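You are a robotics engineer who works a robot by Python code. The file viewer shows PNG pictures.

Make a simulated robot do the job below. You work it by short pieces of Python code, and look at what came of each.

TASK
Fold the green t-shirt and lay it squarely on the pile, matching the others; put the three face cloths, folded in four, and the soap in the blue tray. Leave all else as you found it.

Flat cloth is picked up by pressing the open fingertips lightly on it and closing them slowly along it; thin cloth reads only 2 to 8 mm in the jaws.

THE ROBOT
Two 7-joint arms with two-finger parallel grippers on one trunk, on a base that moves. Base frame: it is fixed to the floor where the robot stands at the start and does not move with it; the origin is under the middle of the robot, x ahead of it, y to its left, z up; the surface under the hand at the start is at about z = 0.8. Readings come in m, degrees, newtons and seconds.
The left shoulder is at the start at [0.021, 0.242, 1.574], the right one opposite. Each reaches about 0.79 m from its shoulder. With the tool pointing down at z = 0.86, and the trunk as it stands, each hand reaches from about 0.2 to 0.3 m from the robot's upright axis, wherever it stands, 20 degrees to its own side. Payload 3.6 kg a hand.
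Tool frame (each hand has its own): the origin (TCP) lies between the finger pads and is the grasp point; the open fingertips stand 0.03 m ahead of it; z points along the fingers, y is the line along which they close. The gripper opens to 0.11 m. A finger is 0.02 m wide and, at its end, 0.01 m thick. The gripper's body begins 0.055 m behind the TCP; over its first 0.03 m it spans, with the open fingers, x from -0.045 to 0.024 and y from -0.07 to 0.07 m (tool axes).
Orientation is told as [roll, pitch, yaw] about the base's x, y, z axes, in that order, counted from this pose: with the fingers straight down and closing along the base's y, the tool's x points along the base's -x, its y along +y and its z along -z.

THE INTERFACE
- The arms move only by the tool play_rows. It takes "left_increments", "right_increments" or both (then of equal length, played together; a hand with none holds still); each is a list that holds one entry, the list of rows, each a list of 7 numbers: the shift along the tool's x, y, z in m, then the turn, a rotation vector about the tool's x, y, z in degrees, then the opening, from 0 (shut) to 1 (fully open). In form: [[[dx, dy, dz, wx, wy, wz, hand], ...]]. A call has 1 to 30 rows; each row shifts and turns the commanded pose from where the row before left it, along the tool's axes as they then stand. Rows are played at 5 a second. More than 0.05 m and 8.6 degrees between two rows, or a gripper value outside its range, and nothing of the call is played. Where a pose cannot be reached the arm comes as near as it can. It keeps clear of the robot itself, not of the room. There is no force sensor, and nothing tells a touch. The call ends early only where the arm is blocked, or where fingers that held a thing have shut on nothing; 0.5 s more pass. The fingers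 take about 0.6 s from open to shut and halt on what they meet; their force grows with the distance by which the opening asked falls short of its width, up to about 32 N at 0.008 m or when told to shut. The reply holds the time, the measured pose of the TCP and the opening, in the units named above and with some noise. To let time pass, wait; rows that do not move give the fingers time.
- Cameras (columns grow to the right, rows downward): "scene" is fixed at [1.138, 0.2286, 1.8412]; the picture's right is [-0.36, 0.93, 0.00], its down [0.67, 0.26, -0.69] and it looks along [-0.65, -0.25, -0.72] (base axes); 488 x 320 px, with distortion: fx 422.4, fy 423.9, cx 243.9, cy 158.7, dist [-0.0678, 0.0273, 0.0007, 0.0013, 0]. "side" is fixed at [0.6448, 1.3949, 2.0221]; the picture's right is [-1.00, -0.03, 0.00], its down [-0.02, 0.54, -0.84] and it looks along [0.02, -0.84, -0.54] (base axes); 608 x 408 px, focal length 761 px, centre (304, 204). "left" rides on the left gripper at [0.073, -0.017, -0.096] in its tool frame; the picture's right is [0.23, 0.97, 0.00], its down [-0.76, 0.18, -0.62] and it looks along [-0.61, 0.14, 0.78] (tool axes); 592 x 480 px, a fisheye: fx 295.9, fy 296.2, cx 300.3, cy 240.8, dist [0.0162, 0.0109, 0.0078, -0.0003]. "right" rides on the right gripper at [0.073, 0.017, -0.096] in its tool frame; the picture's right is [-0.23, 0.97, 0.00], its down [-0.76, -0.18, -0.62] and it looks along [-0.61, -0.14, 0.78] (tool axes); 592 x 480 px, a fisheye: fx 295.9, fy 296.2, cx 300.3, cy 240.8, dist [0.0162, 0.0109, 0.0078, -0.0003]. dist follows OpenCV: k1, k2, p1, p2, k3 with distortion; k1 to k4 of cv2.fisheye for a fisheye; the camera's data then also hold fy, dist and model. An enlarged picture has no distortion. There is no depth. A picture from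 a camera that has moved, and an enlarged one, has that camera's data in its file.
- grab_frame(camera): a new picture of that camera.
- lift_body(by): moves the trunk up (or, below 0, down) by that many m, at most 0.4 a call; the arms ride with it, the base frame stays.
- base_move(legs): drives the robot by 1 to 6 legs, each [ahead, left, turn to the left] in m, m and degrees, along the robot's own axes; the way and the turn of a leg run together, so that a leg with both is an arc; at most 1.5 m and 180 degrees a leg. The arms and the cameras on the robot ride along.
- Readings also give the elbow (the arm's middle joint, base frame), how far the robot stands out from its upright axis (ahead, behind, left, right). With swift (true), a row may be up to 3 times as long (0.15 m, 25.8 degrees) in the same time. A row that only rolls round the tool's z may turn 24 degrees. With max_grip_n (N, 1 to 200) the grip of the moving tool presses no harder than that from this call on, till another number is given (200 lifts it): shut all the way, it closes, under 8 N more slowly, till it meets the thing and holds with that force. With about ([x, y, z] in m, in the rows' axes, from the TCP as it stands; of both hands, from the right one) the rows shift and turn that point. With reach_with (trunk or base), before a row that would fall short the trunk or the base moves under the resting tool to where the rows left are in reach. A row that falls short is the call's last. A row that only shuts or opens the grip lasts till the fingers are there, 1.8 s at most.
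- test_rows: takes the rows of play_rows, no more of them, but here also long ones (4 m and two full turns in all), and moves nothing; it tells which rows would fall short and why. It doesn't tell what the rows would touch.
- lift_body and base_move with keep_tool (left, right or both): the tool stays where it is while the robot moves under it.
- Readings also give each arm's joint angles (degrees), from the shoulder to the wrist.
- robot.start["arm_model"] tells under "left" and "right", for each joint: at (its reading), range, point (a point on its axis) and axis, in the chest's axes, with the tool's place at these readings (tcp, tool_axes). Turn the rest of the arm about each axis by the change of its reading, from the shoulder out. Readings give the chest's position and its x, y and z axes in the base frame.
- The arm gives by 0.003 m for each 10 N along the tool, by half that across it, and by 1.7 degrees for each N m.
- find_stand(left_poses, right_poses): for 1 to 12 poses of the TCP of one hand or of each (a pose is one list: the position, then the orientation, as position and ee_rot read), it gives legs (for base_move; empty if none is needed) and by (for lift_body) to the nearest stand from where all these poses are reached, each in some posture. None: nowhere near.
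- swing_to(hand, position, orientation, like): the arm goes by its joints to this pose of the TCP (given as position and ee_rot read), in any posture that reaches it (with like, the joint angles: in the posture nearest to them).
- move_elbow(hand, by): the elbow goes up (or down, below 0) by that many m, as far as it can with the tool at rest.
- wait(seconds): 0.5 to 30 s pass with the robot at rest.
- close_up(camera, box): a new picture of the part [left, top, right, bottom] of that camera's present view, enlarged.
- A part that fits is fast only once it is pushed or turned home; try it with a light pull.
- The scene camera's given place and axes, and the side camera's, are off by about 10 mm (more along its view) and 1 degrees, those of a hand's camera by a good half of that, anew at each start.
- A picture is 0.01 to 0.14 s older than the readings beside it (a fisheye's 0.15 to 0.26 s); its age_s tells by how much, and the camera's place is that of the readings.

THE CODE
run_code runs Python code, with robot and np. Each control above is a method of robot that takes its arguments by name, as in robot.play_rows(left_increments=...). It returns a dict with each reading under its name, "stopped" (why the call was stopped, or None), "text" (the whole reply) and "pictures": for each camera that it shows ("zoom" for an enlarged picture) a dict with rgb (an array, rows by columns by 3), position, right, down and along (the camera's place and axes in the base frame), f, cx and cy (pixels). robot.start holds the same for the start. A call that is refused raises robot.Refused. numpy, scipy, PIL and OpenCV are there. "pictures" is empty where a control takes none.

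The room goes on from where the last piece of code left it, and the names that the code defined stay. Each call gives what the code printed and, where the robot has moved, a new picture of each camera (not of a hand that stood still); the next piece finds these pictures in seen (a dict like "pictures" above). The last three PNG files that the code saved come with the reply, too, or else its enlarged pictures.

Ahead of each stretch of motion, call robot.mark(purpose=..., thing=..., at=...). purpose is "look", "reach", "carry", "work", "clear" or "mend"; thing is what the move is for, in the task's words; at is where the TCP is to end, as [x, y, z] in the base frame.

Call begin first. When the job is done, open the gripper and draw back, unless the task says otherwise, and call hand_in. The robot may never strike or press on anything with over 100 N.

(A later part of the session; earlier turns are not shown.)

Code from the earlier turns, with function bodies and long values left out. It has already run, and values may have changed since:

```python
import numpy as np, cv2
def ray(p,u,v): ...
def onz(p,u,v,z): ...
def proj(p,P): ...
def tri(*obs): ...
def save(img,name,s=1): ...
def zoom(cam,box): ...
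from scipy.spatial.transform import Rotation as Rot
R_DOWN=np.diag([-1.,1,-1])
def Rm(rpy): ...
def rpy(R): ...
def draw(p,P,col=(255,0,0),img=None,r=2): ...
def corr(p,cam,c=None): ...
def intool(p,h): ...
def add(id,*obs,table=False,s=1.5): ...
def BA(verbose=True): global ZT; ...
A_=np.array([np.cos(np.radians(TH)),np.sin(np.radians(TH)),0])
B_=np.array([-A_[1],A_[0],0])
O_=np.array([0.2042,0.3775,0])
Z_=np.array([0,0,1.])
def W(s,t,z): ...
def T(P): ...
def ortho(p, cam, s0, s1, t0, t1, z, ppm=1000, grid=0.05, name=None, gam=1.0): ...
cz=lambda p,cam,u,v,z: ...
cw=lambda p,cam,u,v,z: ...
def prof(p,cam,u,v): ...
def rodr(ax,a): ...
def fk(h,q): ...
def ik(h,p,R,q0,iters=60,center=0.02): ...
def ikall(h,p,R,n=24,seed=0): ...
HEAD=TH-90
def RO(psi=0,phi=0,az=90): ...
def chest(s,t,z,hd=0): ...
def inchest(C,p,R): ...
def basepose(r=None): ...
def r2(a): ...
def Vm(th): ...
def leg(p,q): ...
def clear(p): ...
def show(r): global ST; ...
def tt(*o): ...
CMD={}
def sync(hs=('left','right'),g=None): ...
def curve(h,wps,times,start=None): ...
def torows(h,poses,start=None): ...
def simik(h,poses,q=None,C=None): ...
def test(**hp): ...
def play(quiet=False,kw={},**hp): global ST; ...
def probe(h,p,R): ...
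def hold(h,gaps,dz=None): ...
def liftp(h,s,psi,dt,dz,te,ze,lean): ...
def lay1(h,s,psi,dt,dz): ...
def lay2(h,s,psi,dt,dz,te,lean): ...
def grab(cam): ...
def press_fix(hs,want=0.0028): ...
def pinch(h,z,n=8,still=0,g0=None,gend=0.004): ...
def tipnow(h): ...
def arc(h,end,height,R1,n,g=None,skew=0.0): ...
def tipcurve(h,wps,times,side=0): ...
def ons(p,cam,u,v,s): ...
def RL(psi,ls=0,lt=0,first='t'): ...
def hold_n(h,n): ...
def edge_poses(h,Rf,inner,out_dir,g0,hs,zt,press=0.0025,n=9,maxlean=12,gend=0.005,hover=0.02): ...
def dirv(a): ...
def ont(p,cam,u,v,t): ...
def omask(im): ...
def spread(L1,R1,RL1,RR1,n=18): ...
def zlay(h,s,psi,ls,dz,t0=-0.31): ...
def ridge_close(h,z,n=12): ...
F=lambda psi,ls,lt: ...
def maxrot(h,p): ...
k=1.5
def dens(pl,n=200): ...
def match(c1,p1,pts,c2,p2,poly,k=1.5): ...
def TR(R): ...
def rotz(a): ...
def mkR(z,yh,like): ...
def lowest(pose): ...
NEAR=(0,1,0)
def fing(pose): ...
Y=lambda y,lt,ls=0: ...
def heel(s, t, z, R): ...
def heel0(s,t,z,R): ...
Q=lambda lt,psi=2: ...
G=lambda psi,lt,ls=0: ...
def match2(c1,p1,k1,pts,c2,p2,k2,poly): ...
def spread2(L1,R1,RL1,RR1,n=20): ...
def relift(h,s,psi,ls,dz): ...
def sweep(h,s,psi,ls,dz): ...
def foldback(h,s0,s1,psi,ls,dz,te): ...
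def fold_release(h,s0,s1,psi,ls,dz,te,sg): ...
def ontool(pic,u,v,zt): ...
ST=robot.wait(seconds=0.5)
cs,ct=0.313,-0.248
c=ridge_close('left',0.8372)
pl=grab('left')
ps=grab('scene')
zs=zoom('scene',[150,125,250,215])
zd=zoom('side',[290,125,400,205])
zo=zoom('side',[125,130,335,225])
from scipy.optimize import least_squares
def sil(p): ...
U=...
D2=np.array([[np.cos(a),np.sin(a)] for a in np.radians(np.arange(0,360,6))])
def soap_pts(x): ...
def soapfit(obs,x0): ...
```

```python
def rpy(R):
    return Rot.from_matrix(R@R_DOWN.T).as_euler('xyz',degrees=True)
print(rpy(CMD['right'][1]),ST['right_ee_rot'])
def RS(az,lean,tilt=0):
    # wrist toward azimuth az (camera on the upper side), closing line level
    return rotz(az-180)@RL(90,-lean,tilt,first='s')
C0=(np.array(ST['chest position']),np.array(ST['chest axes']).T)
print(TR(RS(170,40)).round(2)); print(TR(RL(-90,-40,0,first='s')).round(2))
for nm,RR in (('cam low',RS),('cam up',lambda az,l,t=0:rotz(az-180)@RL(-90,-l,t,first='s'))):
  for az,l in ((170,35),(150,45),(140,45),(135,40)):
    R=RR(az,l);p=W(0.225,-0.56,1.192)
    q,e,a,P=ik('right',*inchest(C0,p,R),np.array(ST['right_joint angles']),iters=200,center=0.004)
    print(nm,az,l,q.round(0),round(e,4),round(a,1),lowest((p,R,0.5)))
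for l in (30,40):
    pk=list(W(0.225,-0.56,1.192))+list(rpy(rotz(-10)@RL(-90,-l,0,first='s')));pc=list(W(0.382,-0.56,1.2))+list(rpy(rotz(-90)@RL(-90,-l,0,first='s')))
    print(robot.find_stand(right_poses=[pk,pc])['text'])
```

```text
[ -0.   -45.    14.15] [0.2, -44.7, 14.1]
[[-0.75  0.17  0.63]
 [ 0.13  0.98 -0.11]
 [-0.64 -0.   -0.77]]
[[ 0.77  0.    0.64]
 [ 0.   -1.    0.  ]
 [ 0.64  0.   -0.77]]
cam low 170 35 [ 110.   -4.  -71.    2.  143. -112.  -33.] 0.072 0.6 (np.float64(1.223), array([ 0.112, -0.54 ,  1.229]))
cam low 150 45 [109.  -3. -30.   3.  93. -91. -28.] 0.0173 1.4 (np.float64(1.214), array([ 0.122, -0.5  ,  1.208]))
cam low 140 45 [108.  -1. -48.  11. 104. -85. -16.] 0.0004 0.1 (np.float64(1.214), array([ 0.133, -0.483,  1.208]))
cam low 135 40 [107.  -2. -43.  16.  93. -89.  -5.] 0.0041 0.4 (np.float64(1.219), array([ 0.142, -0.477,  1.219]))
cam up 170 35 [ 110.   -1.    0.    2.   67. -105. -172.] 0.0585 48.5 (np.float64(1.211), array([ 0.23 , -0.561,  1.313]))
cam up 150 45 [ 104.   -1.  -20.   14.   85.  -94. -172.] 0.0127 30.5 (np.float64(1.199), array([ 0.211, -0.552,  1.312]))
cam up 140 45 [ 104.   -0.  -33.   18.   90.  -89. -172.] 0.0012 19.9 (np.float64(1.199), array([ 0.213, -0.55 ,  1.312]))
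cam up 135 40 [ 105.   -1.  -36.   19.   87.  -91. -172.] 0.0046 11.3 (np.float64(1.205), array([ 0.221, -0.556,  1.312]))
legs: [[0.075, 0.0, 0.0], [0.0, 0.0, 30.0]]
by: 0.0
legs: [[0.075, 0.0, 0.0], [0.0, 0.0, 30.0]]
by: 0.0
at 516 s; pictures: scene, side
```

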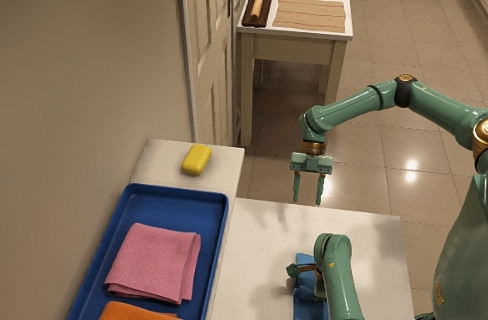

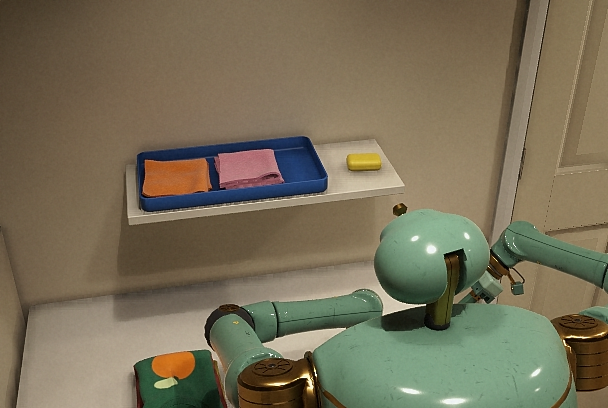

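```python
print(robot.start['text'][:1500]);print(robot.start['pictures'].keys())
sp=robot.start['pictures']
save(np.hstack([np.pad(sp['scene']['rgb'],((0,88),(0,0),(0,0))),sp['side']['rgb']]),'a.png',1.3)
save(np.hstack([sp['left']['rgb'],sp['right']['rgb']]),'b.png')
pr=grab('right');save((np.clip(pr['rgb']/255.,0,1)**0.7*255),'c.png',1.5)
print([cz(ps,'scene',u,v,0.8035) for u,v in ((400,216),(413,315),(240,198))])
print(T(np.zeros(3)),HEAD)
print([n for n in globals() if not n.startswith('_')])
```

```text
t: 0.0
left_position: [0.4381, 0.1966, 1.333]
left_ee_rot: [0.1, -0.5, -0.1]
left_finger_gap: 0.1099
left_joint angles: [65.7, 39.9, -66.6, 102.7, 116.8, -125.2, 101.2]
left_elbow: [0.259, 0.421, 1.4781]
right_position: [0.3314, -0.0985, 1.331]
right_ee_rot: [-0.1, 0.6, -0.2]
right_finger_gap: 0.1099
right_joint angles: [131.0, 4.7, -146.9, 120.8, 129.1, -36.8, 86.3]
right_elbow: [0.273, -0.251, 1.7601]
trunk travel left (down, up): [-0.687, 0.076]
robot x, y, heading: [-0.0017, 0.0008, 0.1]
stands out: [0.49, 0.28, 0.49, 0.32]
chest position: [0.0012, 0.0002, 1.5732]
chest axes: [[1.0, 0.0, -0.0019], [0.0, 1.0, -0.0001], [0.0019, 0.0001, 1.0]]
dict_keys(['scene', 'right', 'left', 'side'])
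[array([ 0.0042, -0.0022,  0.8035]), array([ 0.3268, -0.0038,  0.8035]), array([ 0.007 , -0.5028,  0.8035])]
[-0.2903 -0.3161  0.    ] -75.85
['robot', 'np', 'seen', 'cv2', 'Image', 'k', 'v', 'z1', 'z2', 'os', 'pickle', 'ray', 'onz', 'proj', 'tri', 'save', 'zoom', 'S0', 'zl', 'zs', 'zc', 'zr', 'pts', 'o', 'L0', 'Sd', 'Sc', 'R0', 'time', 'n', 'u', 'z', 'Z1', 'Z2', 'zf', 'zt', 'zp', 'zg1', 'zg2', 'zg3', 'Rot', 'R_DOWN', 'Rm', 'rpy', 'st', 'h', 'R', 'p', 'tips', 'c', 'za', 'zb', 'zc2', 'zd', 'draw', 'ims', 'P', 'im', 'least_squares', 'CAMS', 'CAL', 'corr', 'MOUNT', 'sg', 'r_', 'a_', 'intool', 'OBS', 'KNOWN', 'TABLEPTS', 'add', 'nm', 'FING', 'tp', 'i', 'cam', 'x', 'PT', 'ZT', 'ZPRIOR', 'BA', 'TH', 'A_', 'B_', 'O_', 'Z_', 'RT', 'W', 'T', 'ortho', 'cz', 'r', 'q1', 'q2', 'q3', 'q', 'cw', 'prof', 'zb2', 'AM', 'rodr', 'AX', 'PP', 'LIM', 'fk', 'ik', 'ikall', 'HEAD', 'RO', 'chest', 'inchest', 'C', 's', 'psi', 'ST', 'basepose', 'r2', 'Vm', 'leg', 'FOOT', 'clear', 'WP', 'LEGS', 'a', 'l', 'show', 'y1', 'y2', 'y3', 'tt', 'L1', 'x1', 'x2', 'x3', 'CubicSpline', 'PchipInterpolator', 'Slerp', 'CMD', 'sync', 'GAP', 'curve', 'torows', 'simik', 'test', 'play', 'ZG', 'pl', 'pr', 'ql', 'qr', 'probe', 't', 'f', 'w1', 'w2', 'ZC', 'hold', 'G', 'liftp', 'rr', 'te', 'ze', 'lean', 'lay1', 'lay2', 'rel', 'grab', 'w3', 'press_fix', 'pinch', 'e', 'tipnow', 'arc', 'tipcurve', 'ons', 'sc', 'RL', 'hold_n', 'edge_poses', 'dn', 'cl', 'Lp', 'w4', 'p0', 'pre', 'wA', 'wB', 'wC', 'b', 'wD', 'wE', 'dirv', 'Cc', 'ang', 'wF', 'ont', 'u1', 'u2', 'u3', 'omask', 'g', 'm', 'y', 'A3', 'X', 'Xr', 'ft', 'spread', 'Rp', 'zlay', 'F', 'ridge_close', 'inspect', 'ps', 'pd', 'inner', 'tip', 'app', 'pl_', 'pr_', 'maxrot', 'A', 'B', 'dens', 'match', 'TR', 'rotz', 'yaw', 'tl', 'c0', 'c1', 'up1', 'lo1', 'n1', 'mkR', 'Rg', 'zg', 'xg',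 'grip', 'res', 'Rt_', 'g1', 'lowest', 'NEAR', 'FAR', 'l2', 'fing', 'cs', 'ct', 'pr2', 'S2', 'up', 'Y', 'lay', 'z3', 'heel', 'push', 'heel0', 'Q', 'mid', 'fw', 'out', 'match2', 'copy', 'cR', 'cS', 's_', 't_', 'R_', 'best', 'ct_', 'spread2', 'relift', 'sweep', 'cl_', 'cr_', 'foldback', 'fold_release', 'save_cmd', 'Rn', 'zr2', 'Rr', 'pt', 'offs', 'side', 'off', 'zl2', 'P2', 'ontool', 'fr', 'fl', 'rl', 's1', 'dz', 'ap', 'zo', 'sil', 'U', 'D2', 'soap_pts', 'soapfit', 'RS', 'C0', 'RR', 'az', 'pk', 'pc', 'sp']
at 516 s; pictures: a.png, b.png, c.png
```

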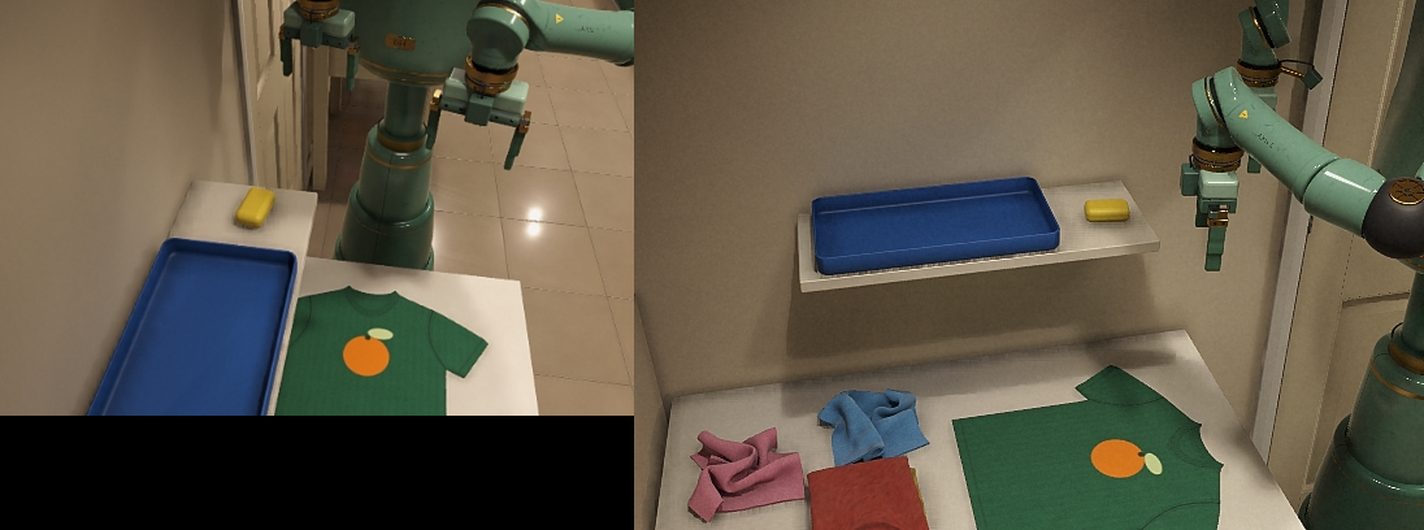

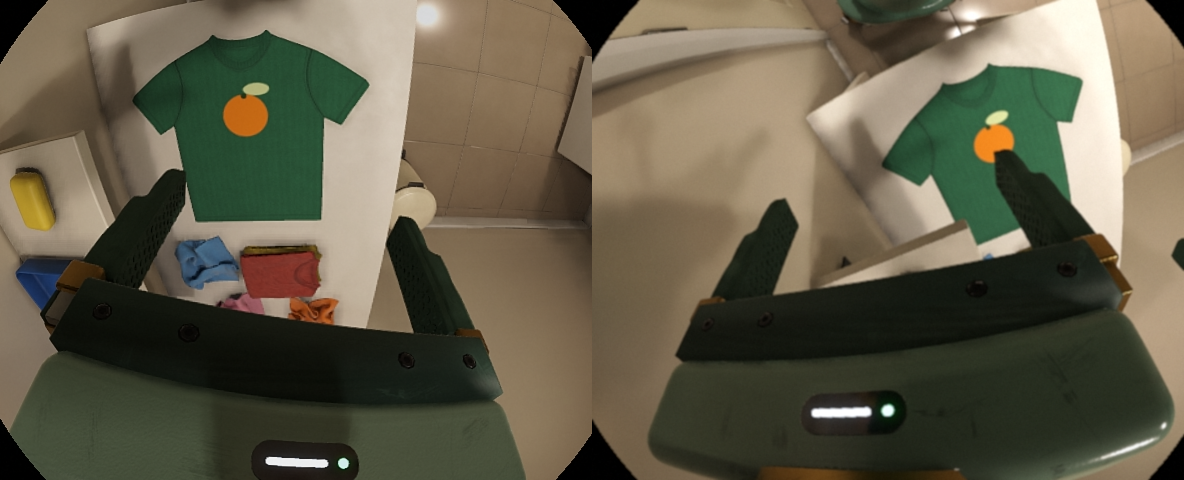

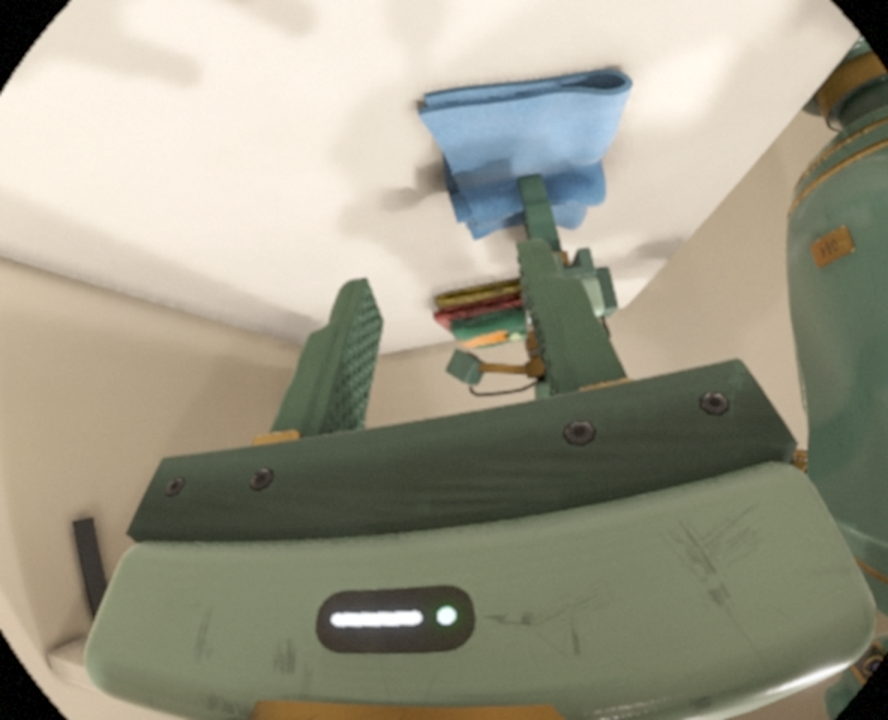

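```python
for hd in (-90.15,-80,-72,-65,-60): print(hd,round(clear(np.array([0.316,0.182,hd])),3),round(clear(np.array([0.305,0.182,hd])),3))
print([ons(ps,'scene',u,v,0.316) if True else 0 for u,v in ((433,297),(437,268),(447,235),(436,315))])
S2=0.648
up=tipcurve('left',[((cs,ct,0.92),None,None),((0.375,-0.27,1.05),RL(-150,0,8),None),((0.545,-0.315,1.23),F(-112,0,27),None),((S2,-0.385,1.365),F(-90,0,40),None)],[6,12,21,30])
ur=tipcurve('right',[((0.12,-0.325,1.08),rotz(-4)@F(90,-42,3),0.06),((0.15,-0.41,1.265),rotz(-10)@F(90,-33,8),0.08)],[14,30])
print(maxrot('left',up),maxrot('right',ur))
simik('left',up);simik('right',ur)
r=test(left=up,right=ur)
```

```text
-90.15 0.032 0.026
-80 0.013 0.003
-72 0.033 0.022
-65 0.045 0.035
-60 0.045 0.041
[array([0.316 , 0.0216, 0.8866]), array([ 0.316 , -0.011 ,  1.0138]), array([ 0.316 , -0.0313,  1.1361]), array([0.316 , 0.0582, 0.7983])]
(np.float64(0.0297), np.float64(5.41)) (np.float64(0.0173), np.float64(0.77))
    left 2 [ 0.313 -0.248  0.879] [  82.   13.  -93.   95.  105. -103.  -66.] err 0.000 0.0 elb [ 0.59 -0.19  1.1 ] wr [ 0.31 -0.25  1.07]
    left 5 [ 0.313 -0.248  0.95 ] [  91.   13.  -91.   99.  117. -107.  -61.] err 0.000 0.0 elb [ 0.6  -0.2   1.15] wr [ 0.31 -0.25  1.14]
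    left 8 [ 0.334 -0.254  1.014] [ 102.   18.  -92.  105.  123. -106.  -45.] err 0.000 0.0 elb [ 0.62 -0.2   1.21] wr [ 0.34 -0.24  1.2 ]
    left 11 [ 0.375 -0.266  1.08 ] [ 113.   25.  -93.  108.  130. -107.  -32.] err 0.000 0.0 elb [ 0.66 -0.18  1.26] wr [ 0.38 -0.24  1.27]
    left 14 [ 0.428 -0.276  1.142] [ 121.   35.  -92.  112.  133. -108.  -25.] err 0.000 0.0 elb [ 0.71 -0.14  1.3 ] wr [ 0.43 -0.23  1.33]
    left 17 [ 0.491 -0.287  1.202] [ 129.   44.  -91.  112.  136. -112.  -20.] err 0.000 0.0 elb [ 0.75 -0.1   1.31] wr [ 0.5  -0.22  1.38]
    left 20 [ 0.545 -0.301  1.257] [ 134.   50.  -90.  108.  136. -116.  -15.] err 0.000 0.0 elb [ 0.77 -0.07  1.32] wr [ 0.55 -0.22  1.43]
    left 23 [ 0.591 -0.326  1.313] [ 137.   51.  -87.   97.  137. -120.  -17.] err 0.000 0.0 elb [ 0.78 -0.06  1.33] wr [ 0.59 -0.23  1.48]
    left 26 [ 0.631 -0.353  1.366] [ 137.   49.  -84.   83.  134. -122.  -20.] err 0.000 0.0 elb [ 0.77 -0.07  1.34] wr [ 0.63 -0.24  1.52]
    left 29 [ 0.648 -0.366  1.388] [ 137.   48.  -81.   79.  129. -121.  -18.] err 0.000 0.0 elb [ 0.77 -0.07  1.34] wr [ 0.65 -0.24  1.53]
    right 2 [ 0.094 -0.301  0.977] [ 75.  61. -73. 100. 137. -74. -42.] err 0.000 0.0 elb [-0.19 -0.05  1.13] wr [-0.04 -0.3   1.11]
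    right 5 [ 0.095 -0.305  1.004] [ 75.  61. -69. 101. 137. -78. -36.] err 0.000 0.0 elb [-0.19 -0.05  1.13] wr [-0.04 -0.3   1.14]
    right 8 [ 0.097 -0.311  1.041] [ 78.  60. -65. 101. 138. -83. -30.] err 0.000 0.0 elb [-0.19 -0.06  1.14] wr [-0.03 -0.3   1.18]
    right 11 [ 0.099 -0.318  1.079] [ 81.  58. -62. 100. 139. -88. -24.] err 0.000 0.0 elb [-0.18 -0.07  1.15] wr [-0.03 -0.3   1.22]
    right 14 [ 0.101 -0.325  1.114] [ 85.  56. -60.  99. 141. -93. -18.] err 0.000 0.0 elb [-0.17 -0.08  1.16] wr [-0.02 -0.31  1.26]
    right 17 [ 0.107 -0.341  1.156] [  91.   52.  -60.   94.  142. -100.  -11.] err 0.000 0.0 elb [-0.16 -0.1   1.18] wr [-0.01 -0.32  1.3 ]
    right 20 [ 0.115 -0.361  1.202] [  99.   46.  -60.   86.  144. -107.   -6.] err 0.000 0.0 elb [-0.13 -0.12  1.21] wr [ 0.   -0.33  1.35]
    right 23 [ 0.124 -0.382  1.245] [ 105.   39.  -61.   75.  146. -114.   -3.] err 0.000 0.0 elb [-0.11 -0.14  1.24] wr [ 0.01 -0.35  1.4 ]
    right 26 [ 0.131 -0.398  1.277] [ 110.   33.  -61.   66.  146. -119.   -1.] err 0.000 0.0 elb [-0.08 -0.15  1.26] wr [ 0.03 -0.36  1.43]
    right 29 [ 0.135 -0.404  1.29 ] [ 112.   31.  -61.   63.  145. -122.    0.] err 0.000 0.0 elb [-0.07 -0.16  1.27] wr [ 0.04 -0.36  1.45]
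every row is in reach
at 516 s; pictures: scene, side
```

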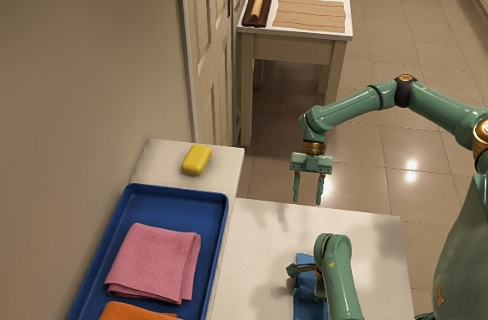

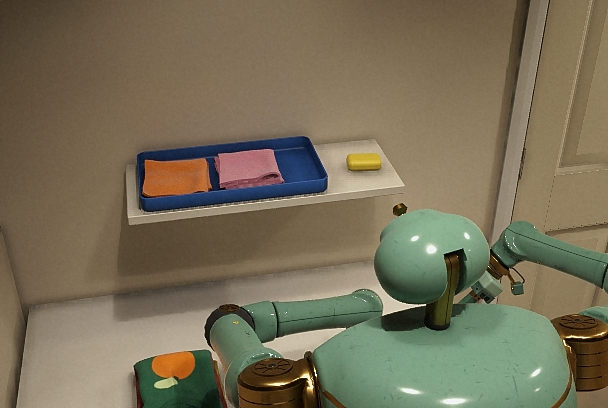

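```python
ur=tipcurve('right',[((0.12,-0.325,1.08),rotz(-4)@F(90,-42,3),0.06),((0.15,-0.41,1.255),rotz(-10)@F(90,-35,8),0.08)],[14,30])
robot.mark(purpose='carry',thing='blue face cloth',at=list(up[-1][0]))
r=play(left=up,right=ur)
pl=grab('left');pr=grab('right');ps=grab('scene')
save(pl['rgb'],'a.png',1.5);save(pr['rgb'],'b.png',1.5);zd=zoom('side',[120,60,330,260]);save(zd['rgb'],'c.png',1.5)
```

```text
t 522.7 stopped None base [  0.316   0.182 -90.15 ] chest z 1.1933
  left [ 0.6477 -0.3654  1.3904] rot [40.1, 0.3, -166.2] gap 0.0096 q [140.6, 48.4, -86.5, 78.9, 129.8, -117.6, -20.1] elb [ 0.77 -0.06  1.35]
  right [ 0.1347 -0.406   1.2781] rot [-9.4, -34.8, 9.7] gap 0.0792 q [119.2, 34.9, -78.8, 65.1, 151.0, -106.6, -10.7] elb [-0.08 -0.14  1.29]
  err left [-0.3  0.3  2.4] mm [-0.1 -0.3 -0.4] gap 0.0096
  err right [ 1.1 -2.3 -1.2] mm [ 0.3 -0.2  0.2] gap 0.0792
at 524 s; pictures: scene, right, left, side, a.png, b.png, c.png
```

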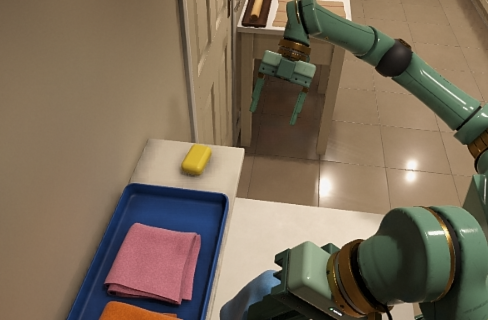

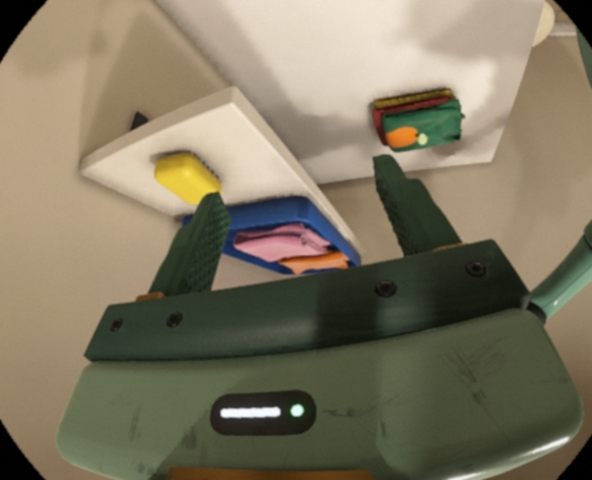

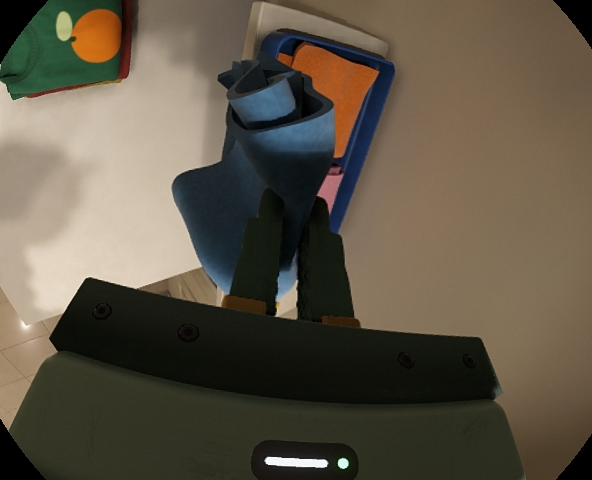

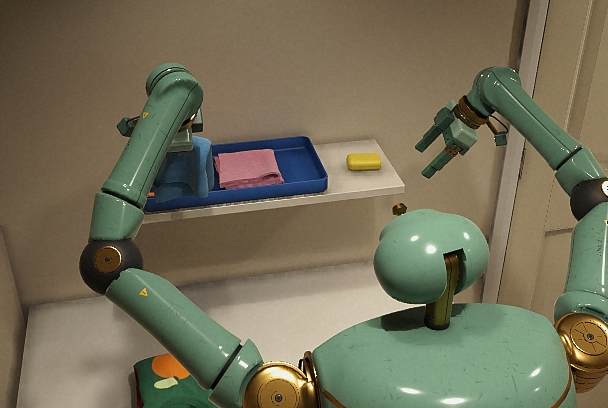

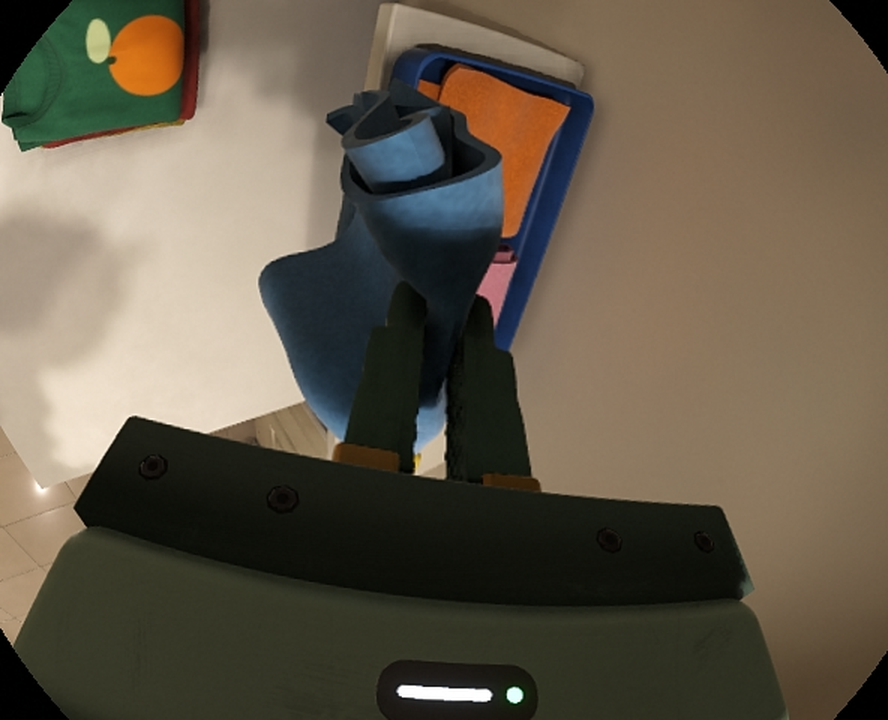

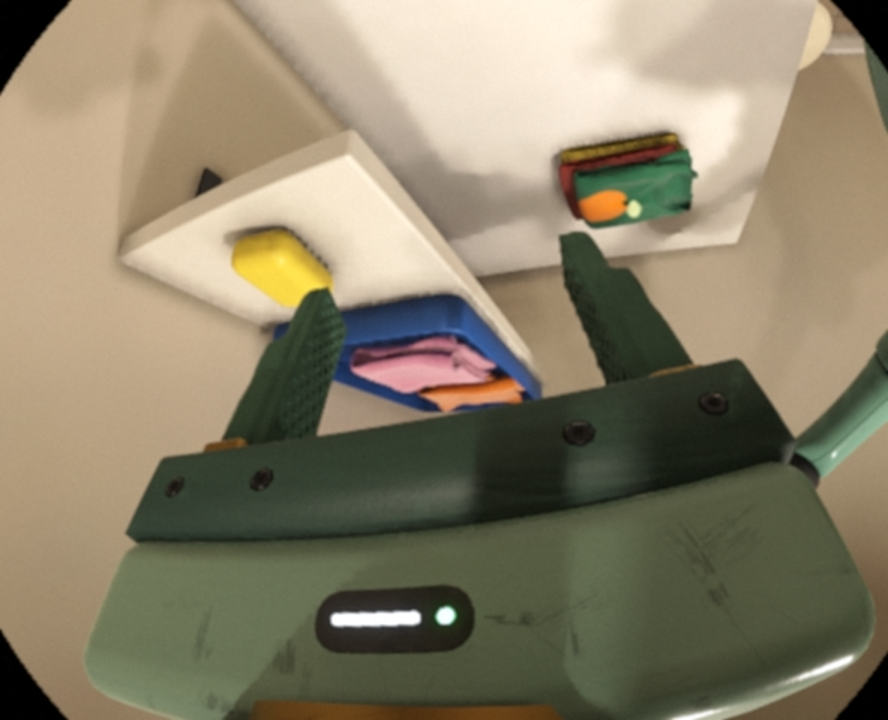

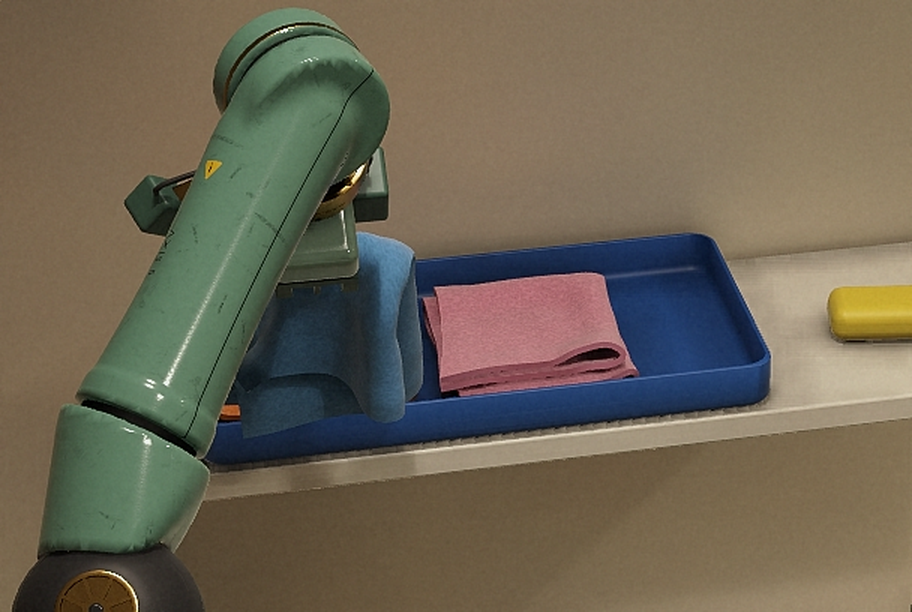

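```python
z2=zoom('side',[140,125,230,215]);save(np.clip(z2['rgb']/255.,0,1)**0.7*255,'a.png',1.4)
for t in (-0.37,-0.39,-0.41):
    print(t,[ont(zd,'side',u/1.5,v/1.5,t).round(3) for u,v in ((243,437),(350,413),(400,421),(422,380),(245,385),(310,374),(415,250))])
print(tt(('side',zd,243/1.5,437/1.5),('left',pl,388/k,90/k)))
zl=zoom('left',[150,20,370,260]);save(np.clip(zl['rgb']/255.,0,1)**0.6*255,'b.png',1.4)
save(ortho(pl,'left',0.5,0.8,-0.72,-0.42,1.192,2400,0.02,gam=0.7),'c.png')
```

```text
-0.37 [array([ 0.699, -0.37 ,  1.256]), array([ 0.632, -0.37 ,  1.265]), array([ 0.601, -0.37 ,  1.255]), array([ 0.585, -0.37 ,  1.283]), array([ 0.694, -0.37 ,  1.293]), array([ 0.654, -0.37 ,  1.296]), array([ 0.584, -0.37 ,  1.374])]
-0.39 [array([ 0.699, -0.39 ,  1.244]), array([ 0.631, -0.39 ,  1.253]), array([ 0.6  , -0.39 ,  1.243]), array([ 0.584, -0.39 ,  1.271]), array([ 0.694, -0.39 ,  1.282]), array([ 0.653, -0.39 ,  1.285]), array([ 0.582, -0.39 ,  1.364])]
-0.41 [array([ 0.699, -0.41 ,  1.232]), array([ 0.63 , -0.41 ,  1.241]), array([ 0.598, -0.41 ,  1.23 ]), array([ 0.582, -0.41 ,  1.259]), array([ 0.694, -0.41 ,  1.27 ]), array([ 0.653, -0.41 ,  1.273]), array([ 0.581, -0.41 ,  1.354])]
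(array([ 0.7017, -0.4633,  1.1987]), [0.0019, 0.0019])
at 525 s; pictures: a.png, b.png, c.png
```

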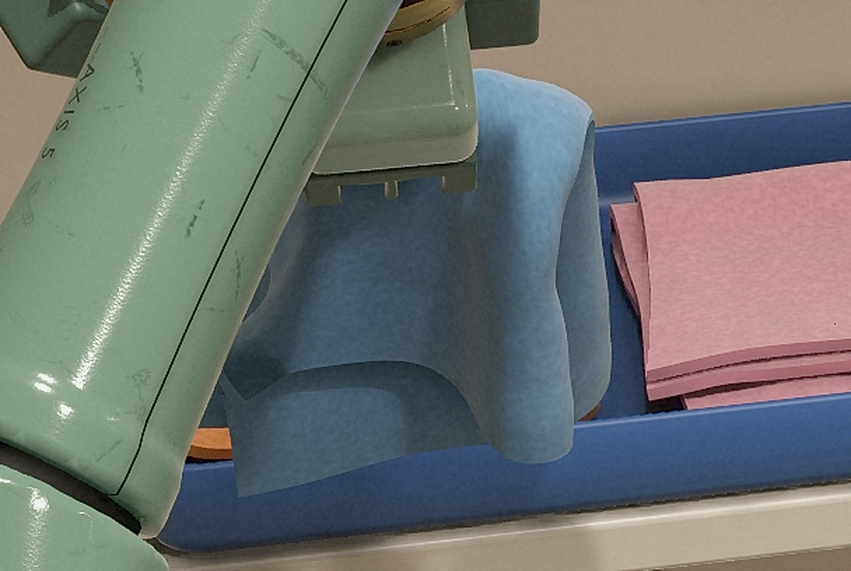

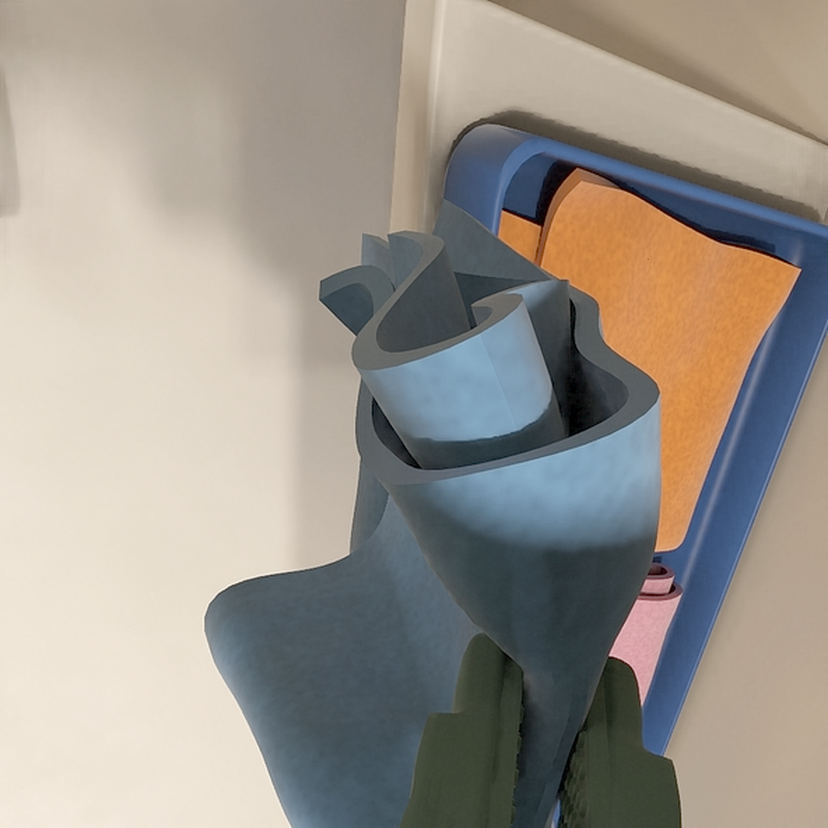

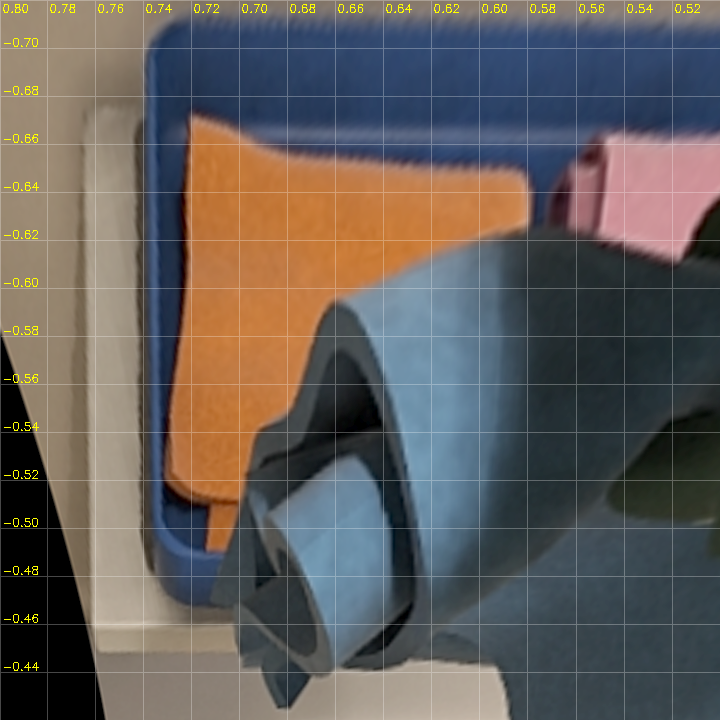

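```python
print(tt(('side',z2,240/1.4,497/1.4),('left',zl,443/1.4,200/1.4)),tt(('side',z2,240/1.4,497/1.4),('left',zl,362/1.4,235/1.4)),tt(('side',z2,242/1.4,400/1.4),('left',zl,320/1.4,297/1.4)))
S2=0.646
lay=tipcurve('left',[((S2,-0.44,1.352),Y(1,41),None),((S2,-0.497,1.312),Y(1,42),None),((S2,-0.560,1.266),Y(1,45),None),((S2+.003,-0.603,1.234),Y(2,48),None)],[4,9,14,19])
print(maxrot('left',lay));simik('left',lay)
save_cmd=list(CMD['left']);CMD['left']=list(lay[-1])
rel=tipcurve('left',[((S2+.003,-0.599,1.229),Y(2,50),0.033),((S2+.009,-0.620,1.238),Y(1,56),None),((S2+.009,-0.593,1.281),Y(1,53),None),((S2+.005,-0.52,1.305),Y(0,45),None)],[4,8,12,16],side=NEAR)
CMD['left']=save_cmd
r=test(left=lay+rel[:11])
q=simik('left',lay+rel)
```

```text
(array([ 0.7059, -0.4639,  1.1966]), [0.0067, 0.0067]) (array([ 0.7001, -0.4215,  1.2231]), [0.0014, 0.0014]) (array([ 0.6945, -0.3804,  1.2823]), [0.0003, 0.0003])
(np.float64(0.0185), np.float64(0.63))
    left 2 [ 0.646 -0.405  1.379] [ 134.   44.  -82.   72.  123. -115.  -24.] err 0.000 0.0 elb [ 0.75 -0.09  1.34] wr [ 0.64 -0.28  1.52]
    left 5 [ 0.646 -0.443  1.361] [ 128.   41.  -78.   66.  115. -111.  -29.] err 0.000 0.0 elb [ 0.74 -0.11  1.32] wr [ 0.64 -0.32  1.5 ]
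    left 8 [ 0.646 -0.477  1.334] [ 122.   38.  -75.   61.  108. -106.  -34.] err 0.000 0.0 elb [ 0.72 -0.13  1.31] wr [ 0.64 -0.35  1.48]
    left 11 [ 0.646 -0.515  1.305] [117.  34. -72.  55. 100. -98. -40.] err 0.000 0.0 elb [ 0.71 -0.15  1.29] wr [ 0.64 -0.38  1.44]
    left 14 [ 0.646 -0.55   1.279] [113.  30. -70.  47.  94. -90. -47.] err 0.000 0.0 elb [ 0.69 -0.16  1.27] wr [ 0.64 -0.41  1.41]
    left 17 [ 0.648 -0.578  1.256] [111.  26. -68.  38.  88. -82. -54.] err 0.000 0.0 elb [ 0.67 -0.18  1.27] wr [ 0.64 -0.44  1.38]
    left 18 [ 0.648 -0.581  1.254] [110.  26. -67.  38.  87. -81. -54.] err 0.000 0.0 elb [ 0.67 -0.18  1.26] wr [ 0.64 -0.44  1.38]
every row is in reach
    left 2 [ 0.646 -0.405  1.379] [ 134.   44.  -82.   72.  123. -115.  -24.] err 0.000 0.0 elb [ 0.75 -0.09  1.34] wr [ 0.64 -0.28  1.52]
    left 5 [ 0.646 -0.443  1.361] [ 128.   41.  -78.   66.  115. -111.  -29.] err 0.000 0.0 elb [ 0.74 -0.11  1.32] wr [ 0.64 -0.32  1.5 ]
    left 8 [ 0.646 -0.477  1.334] [ 122.   38.  -75.   61.  108. -106.  -34.] err 0.000 0.0 elb [ 0.72 -0.13  1.31] wr [ 0.64 -0.35  1.48]
    left 11 [ 0.646 -0.515  1.305] [117.  34. -72.  55. 100. -98. -40.] err 0.000 0.0 elb [ 0.71 -0.15  1.29] wr [ 0.64 -0.38  1.44]
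    left 14 [ 0.646 -0.55   1.279] [113.  30. -70.  47.  94. -90. -47.] err 0.000 0.0 elb [ 0.69 -0.16  1.27] wr [ 0.64 -0.41  1.41]
    left 17 [ 0.648 -0.578  1.256] [111.  26. -68.  38.  88. -82. -54.] err 0.000 0.0 elb [ 0.67 -0.18  1.27] wr [ 0.64 -0.44  1.38]
    left 20 [ 0.648 -0.585  1.259] [111.  25. -66.  36.  85. -80. -56.] err 0.000 0.0 elb [ 0.66 -0.18  1.27] wr [ 0.64 -0.44  1.38]
    left 23 [ 0.65  -0.592  1.265] [110.  24. -64.  33.  83. -77. -59.] err 0.000 0.0 elb [ 0.66 -0.18  1.27] wr [ 0.65 -0.44  1.38]
    left 26 [ 0.655 -0.607  1.273] [111.  21. -62.  28.  80. -69. -66.] err 0.000 0.0 elb [ 0.64 -0.18  1.27] wr [ 0.65 -0.45  1.38]
    left 29 [ 0.655 -0.591  1.306] [115.  19. -60.  23.  81. -76. -66.] err 0.000 0.0 elb [ 0.63 -0.18  1.29] wr [ 0.65 -0.44  1.42]
    left 32 [ 0.653 -0.543  1.333] [115.  27. -57.  42.  87. -95. -51.] err 0.000 0.0 elb [ 0.67 -0.16  1.29] wr [ 0.65 -0.4   1.46]
    left 34 [ 0.651 -0.514  1.341] [ 116.   29.  -56.   47.   93. -106.  -44.] err 0.000 0.0 elb [ 0.69 -0.16  1.29] wr [ 0.65 -0.38  1.48]
at 525 s; pictures: scene, side
```

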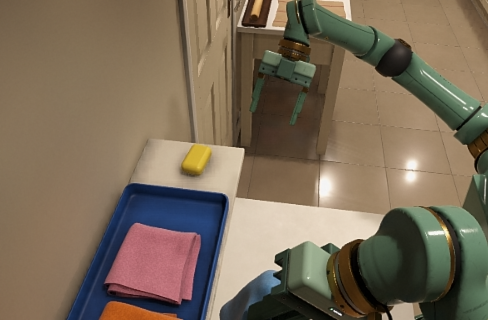

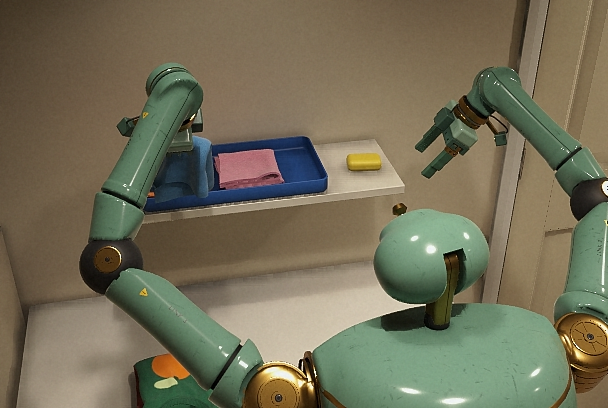

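```python
lay=tipcurve('left',[((S2,-0.44,1.356),Y(1,41),None),((S2,-0.497,1.314),Y(1,41),None),((S2,-0.560,1.267),Y(1,43),None),((S2+.003,-0.603,1.235),Y(2,46),None)],[4,9,14,19])
r=test(left=lay)
if 'every row' in r['text']:
    robot.mark(purpose='carry',thing='blue face cloth',at=list(lay[-1][0]))
    r=play(left=lay)
    pl=grab('left');save(np.clip(pl['rgb']/255.,0,1)**0.7*255,'a.png',1.5)
    zr=zoom('right',[250,200,390,300]);save(zr['rgb'],'b.png',1.2)
    zd=zoom('side',[120,110,260,230]);save(np.clip(zd['rgb']/255.,0,1)**0.7*255,'c.png',1.4)
```

```text
every row is in reach
t 529.7 stopped None base [  0.316   0.182 -90.15 ] chest z 1.1931
  left [ 0.6484 -0.5812  1.258 ] rot [46.2, 0.1, -164.1] gap 0.0094 q [115.4, 23.6, -80.0, 31.4, 98.3, -78.9, -57.6] elb [ 0.65 -0.17  1.28]
  right [ 0.135  -0.4058  1.2785] rot [-9.4, -34.8, 9.8] gap 0.0792 q [119.2, 34.9, -78.7, 65.1, 151.0, -106.6, -10.7] elb [-0.08 -0.14  1.29]
  err left [0.1 0.2 2.2] mm [-0.2 -0.1 -0.3] gap 0.0094
at 530 s; pictures: scene, left, side, a.png, b.png, c.png
```

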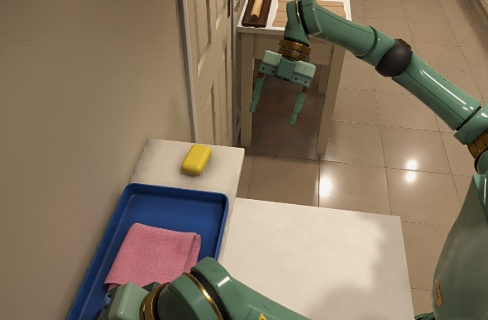

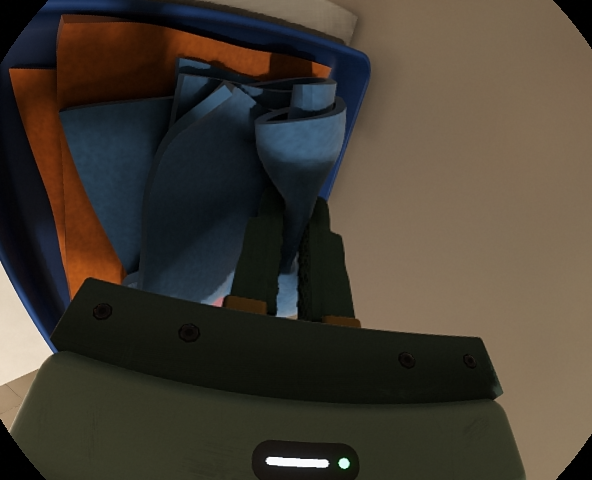

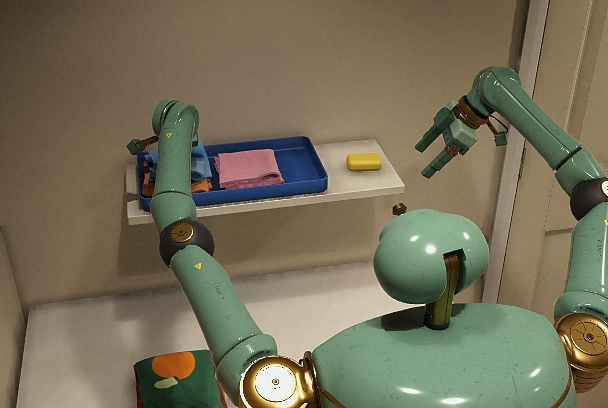

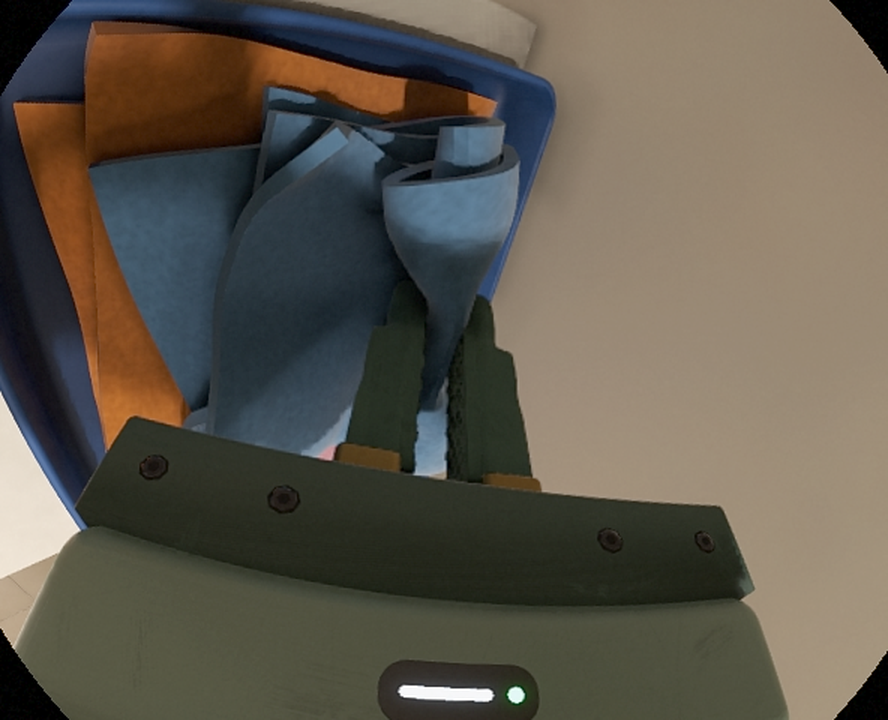

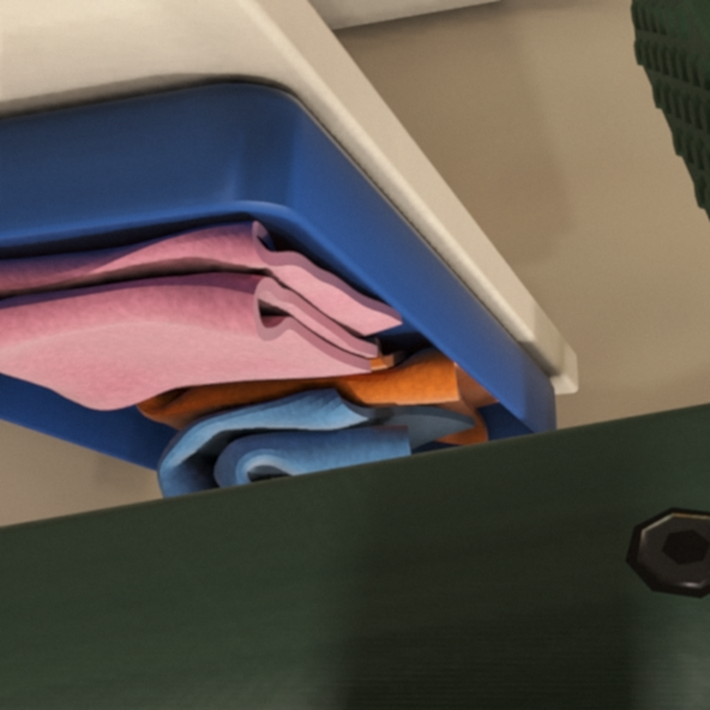

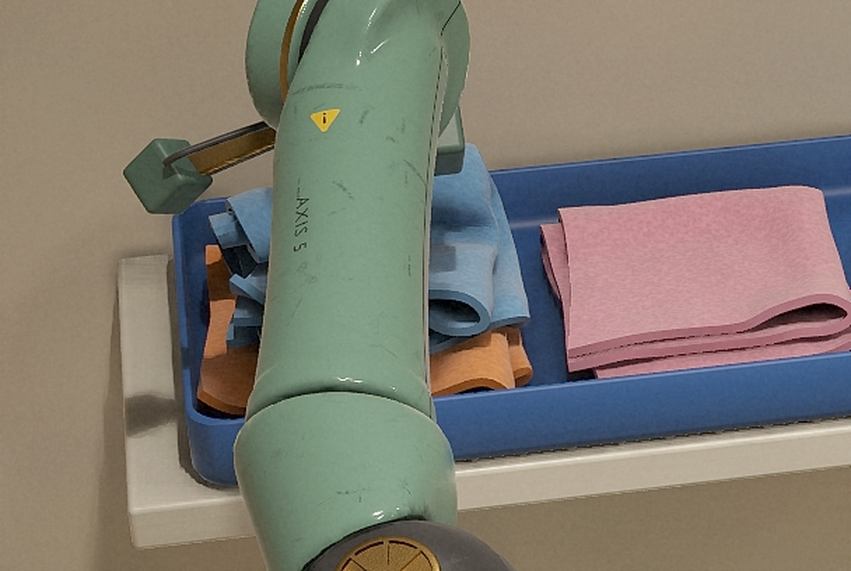

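```python
zl=zoom('left',[30,20,380,310]);save(np.clip(zl['rgb']/255.,0,1)**0.55*255,'a.png',1.7)
save(np.hstack([ortho(pl,'left',0.56,0.76,-0.70,-0.46,z,2200,0.02,gam=0.55) for z in (1.197,1.215)]),'b.png')
z2=zoom('side',[135,135,225,200]);save(np.clip(z2['rgb']/255.,0,1)**0.6*255,'c.png',1.7)
```

```text
at 530 s; pictures: a.png, b.png, c.png
```

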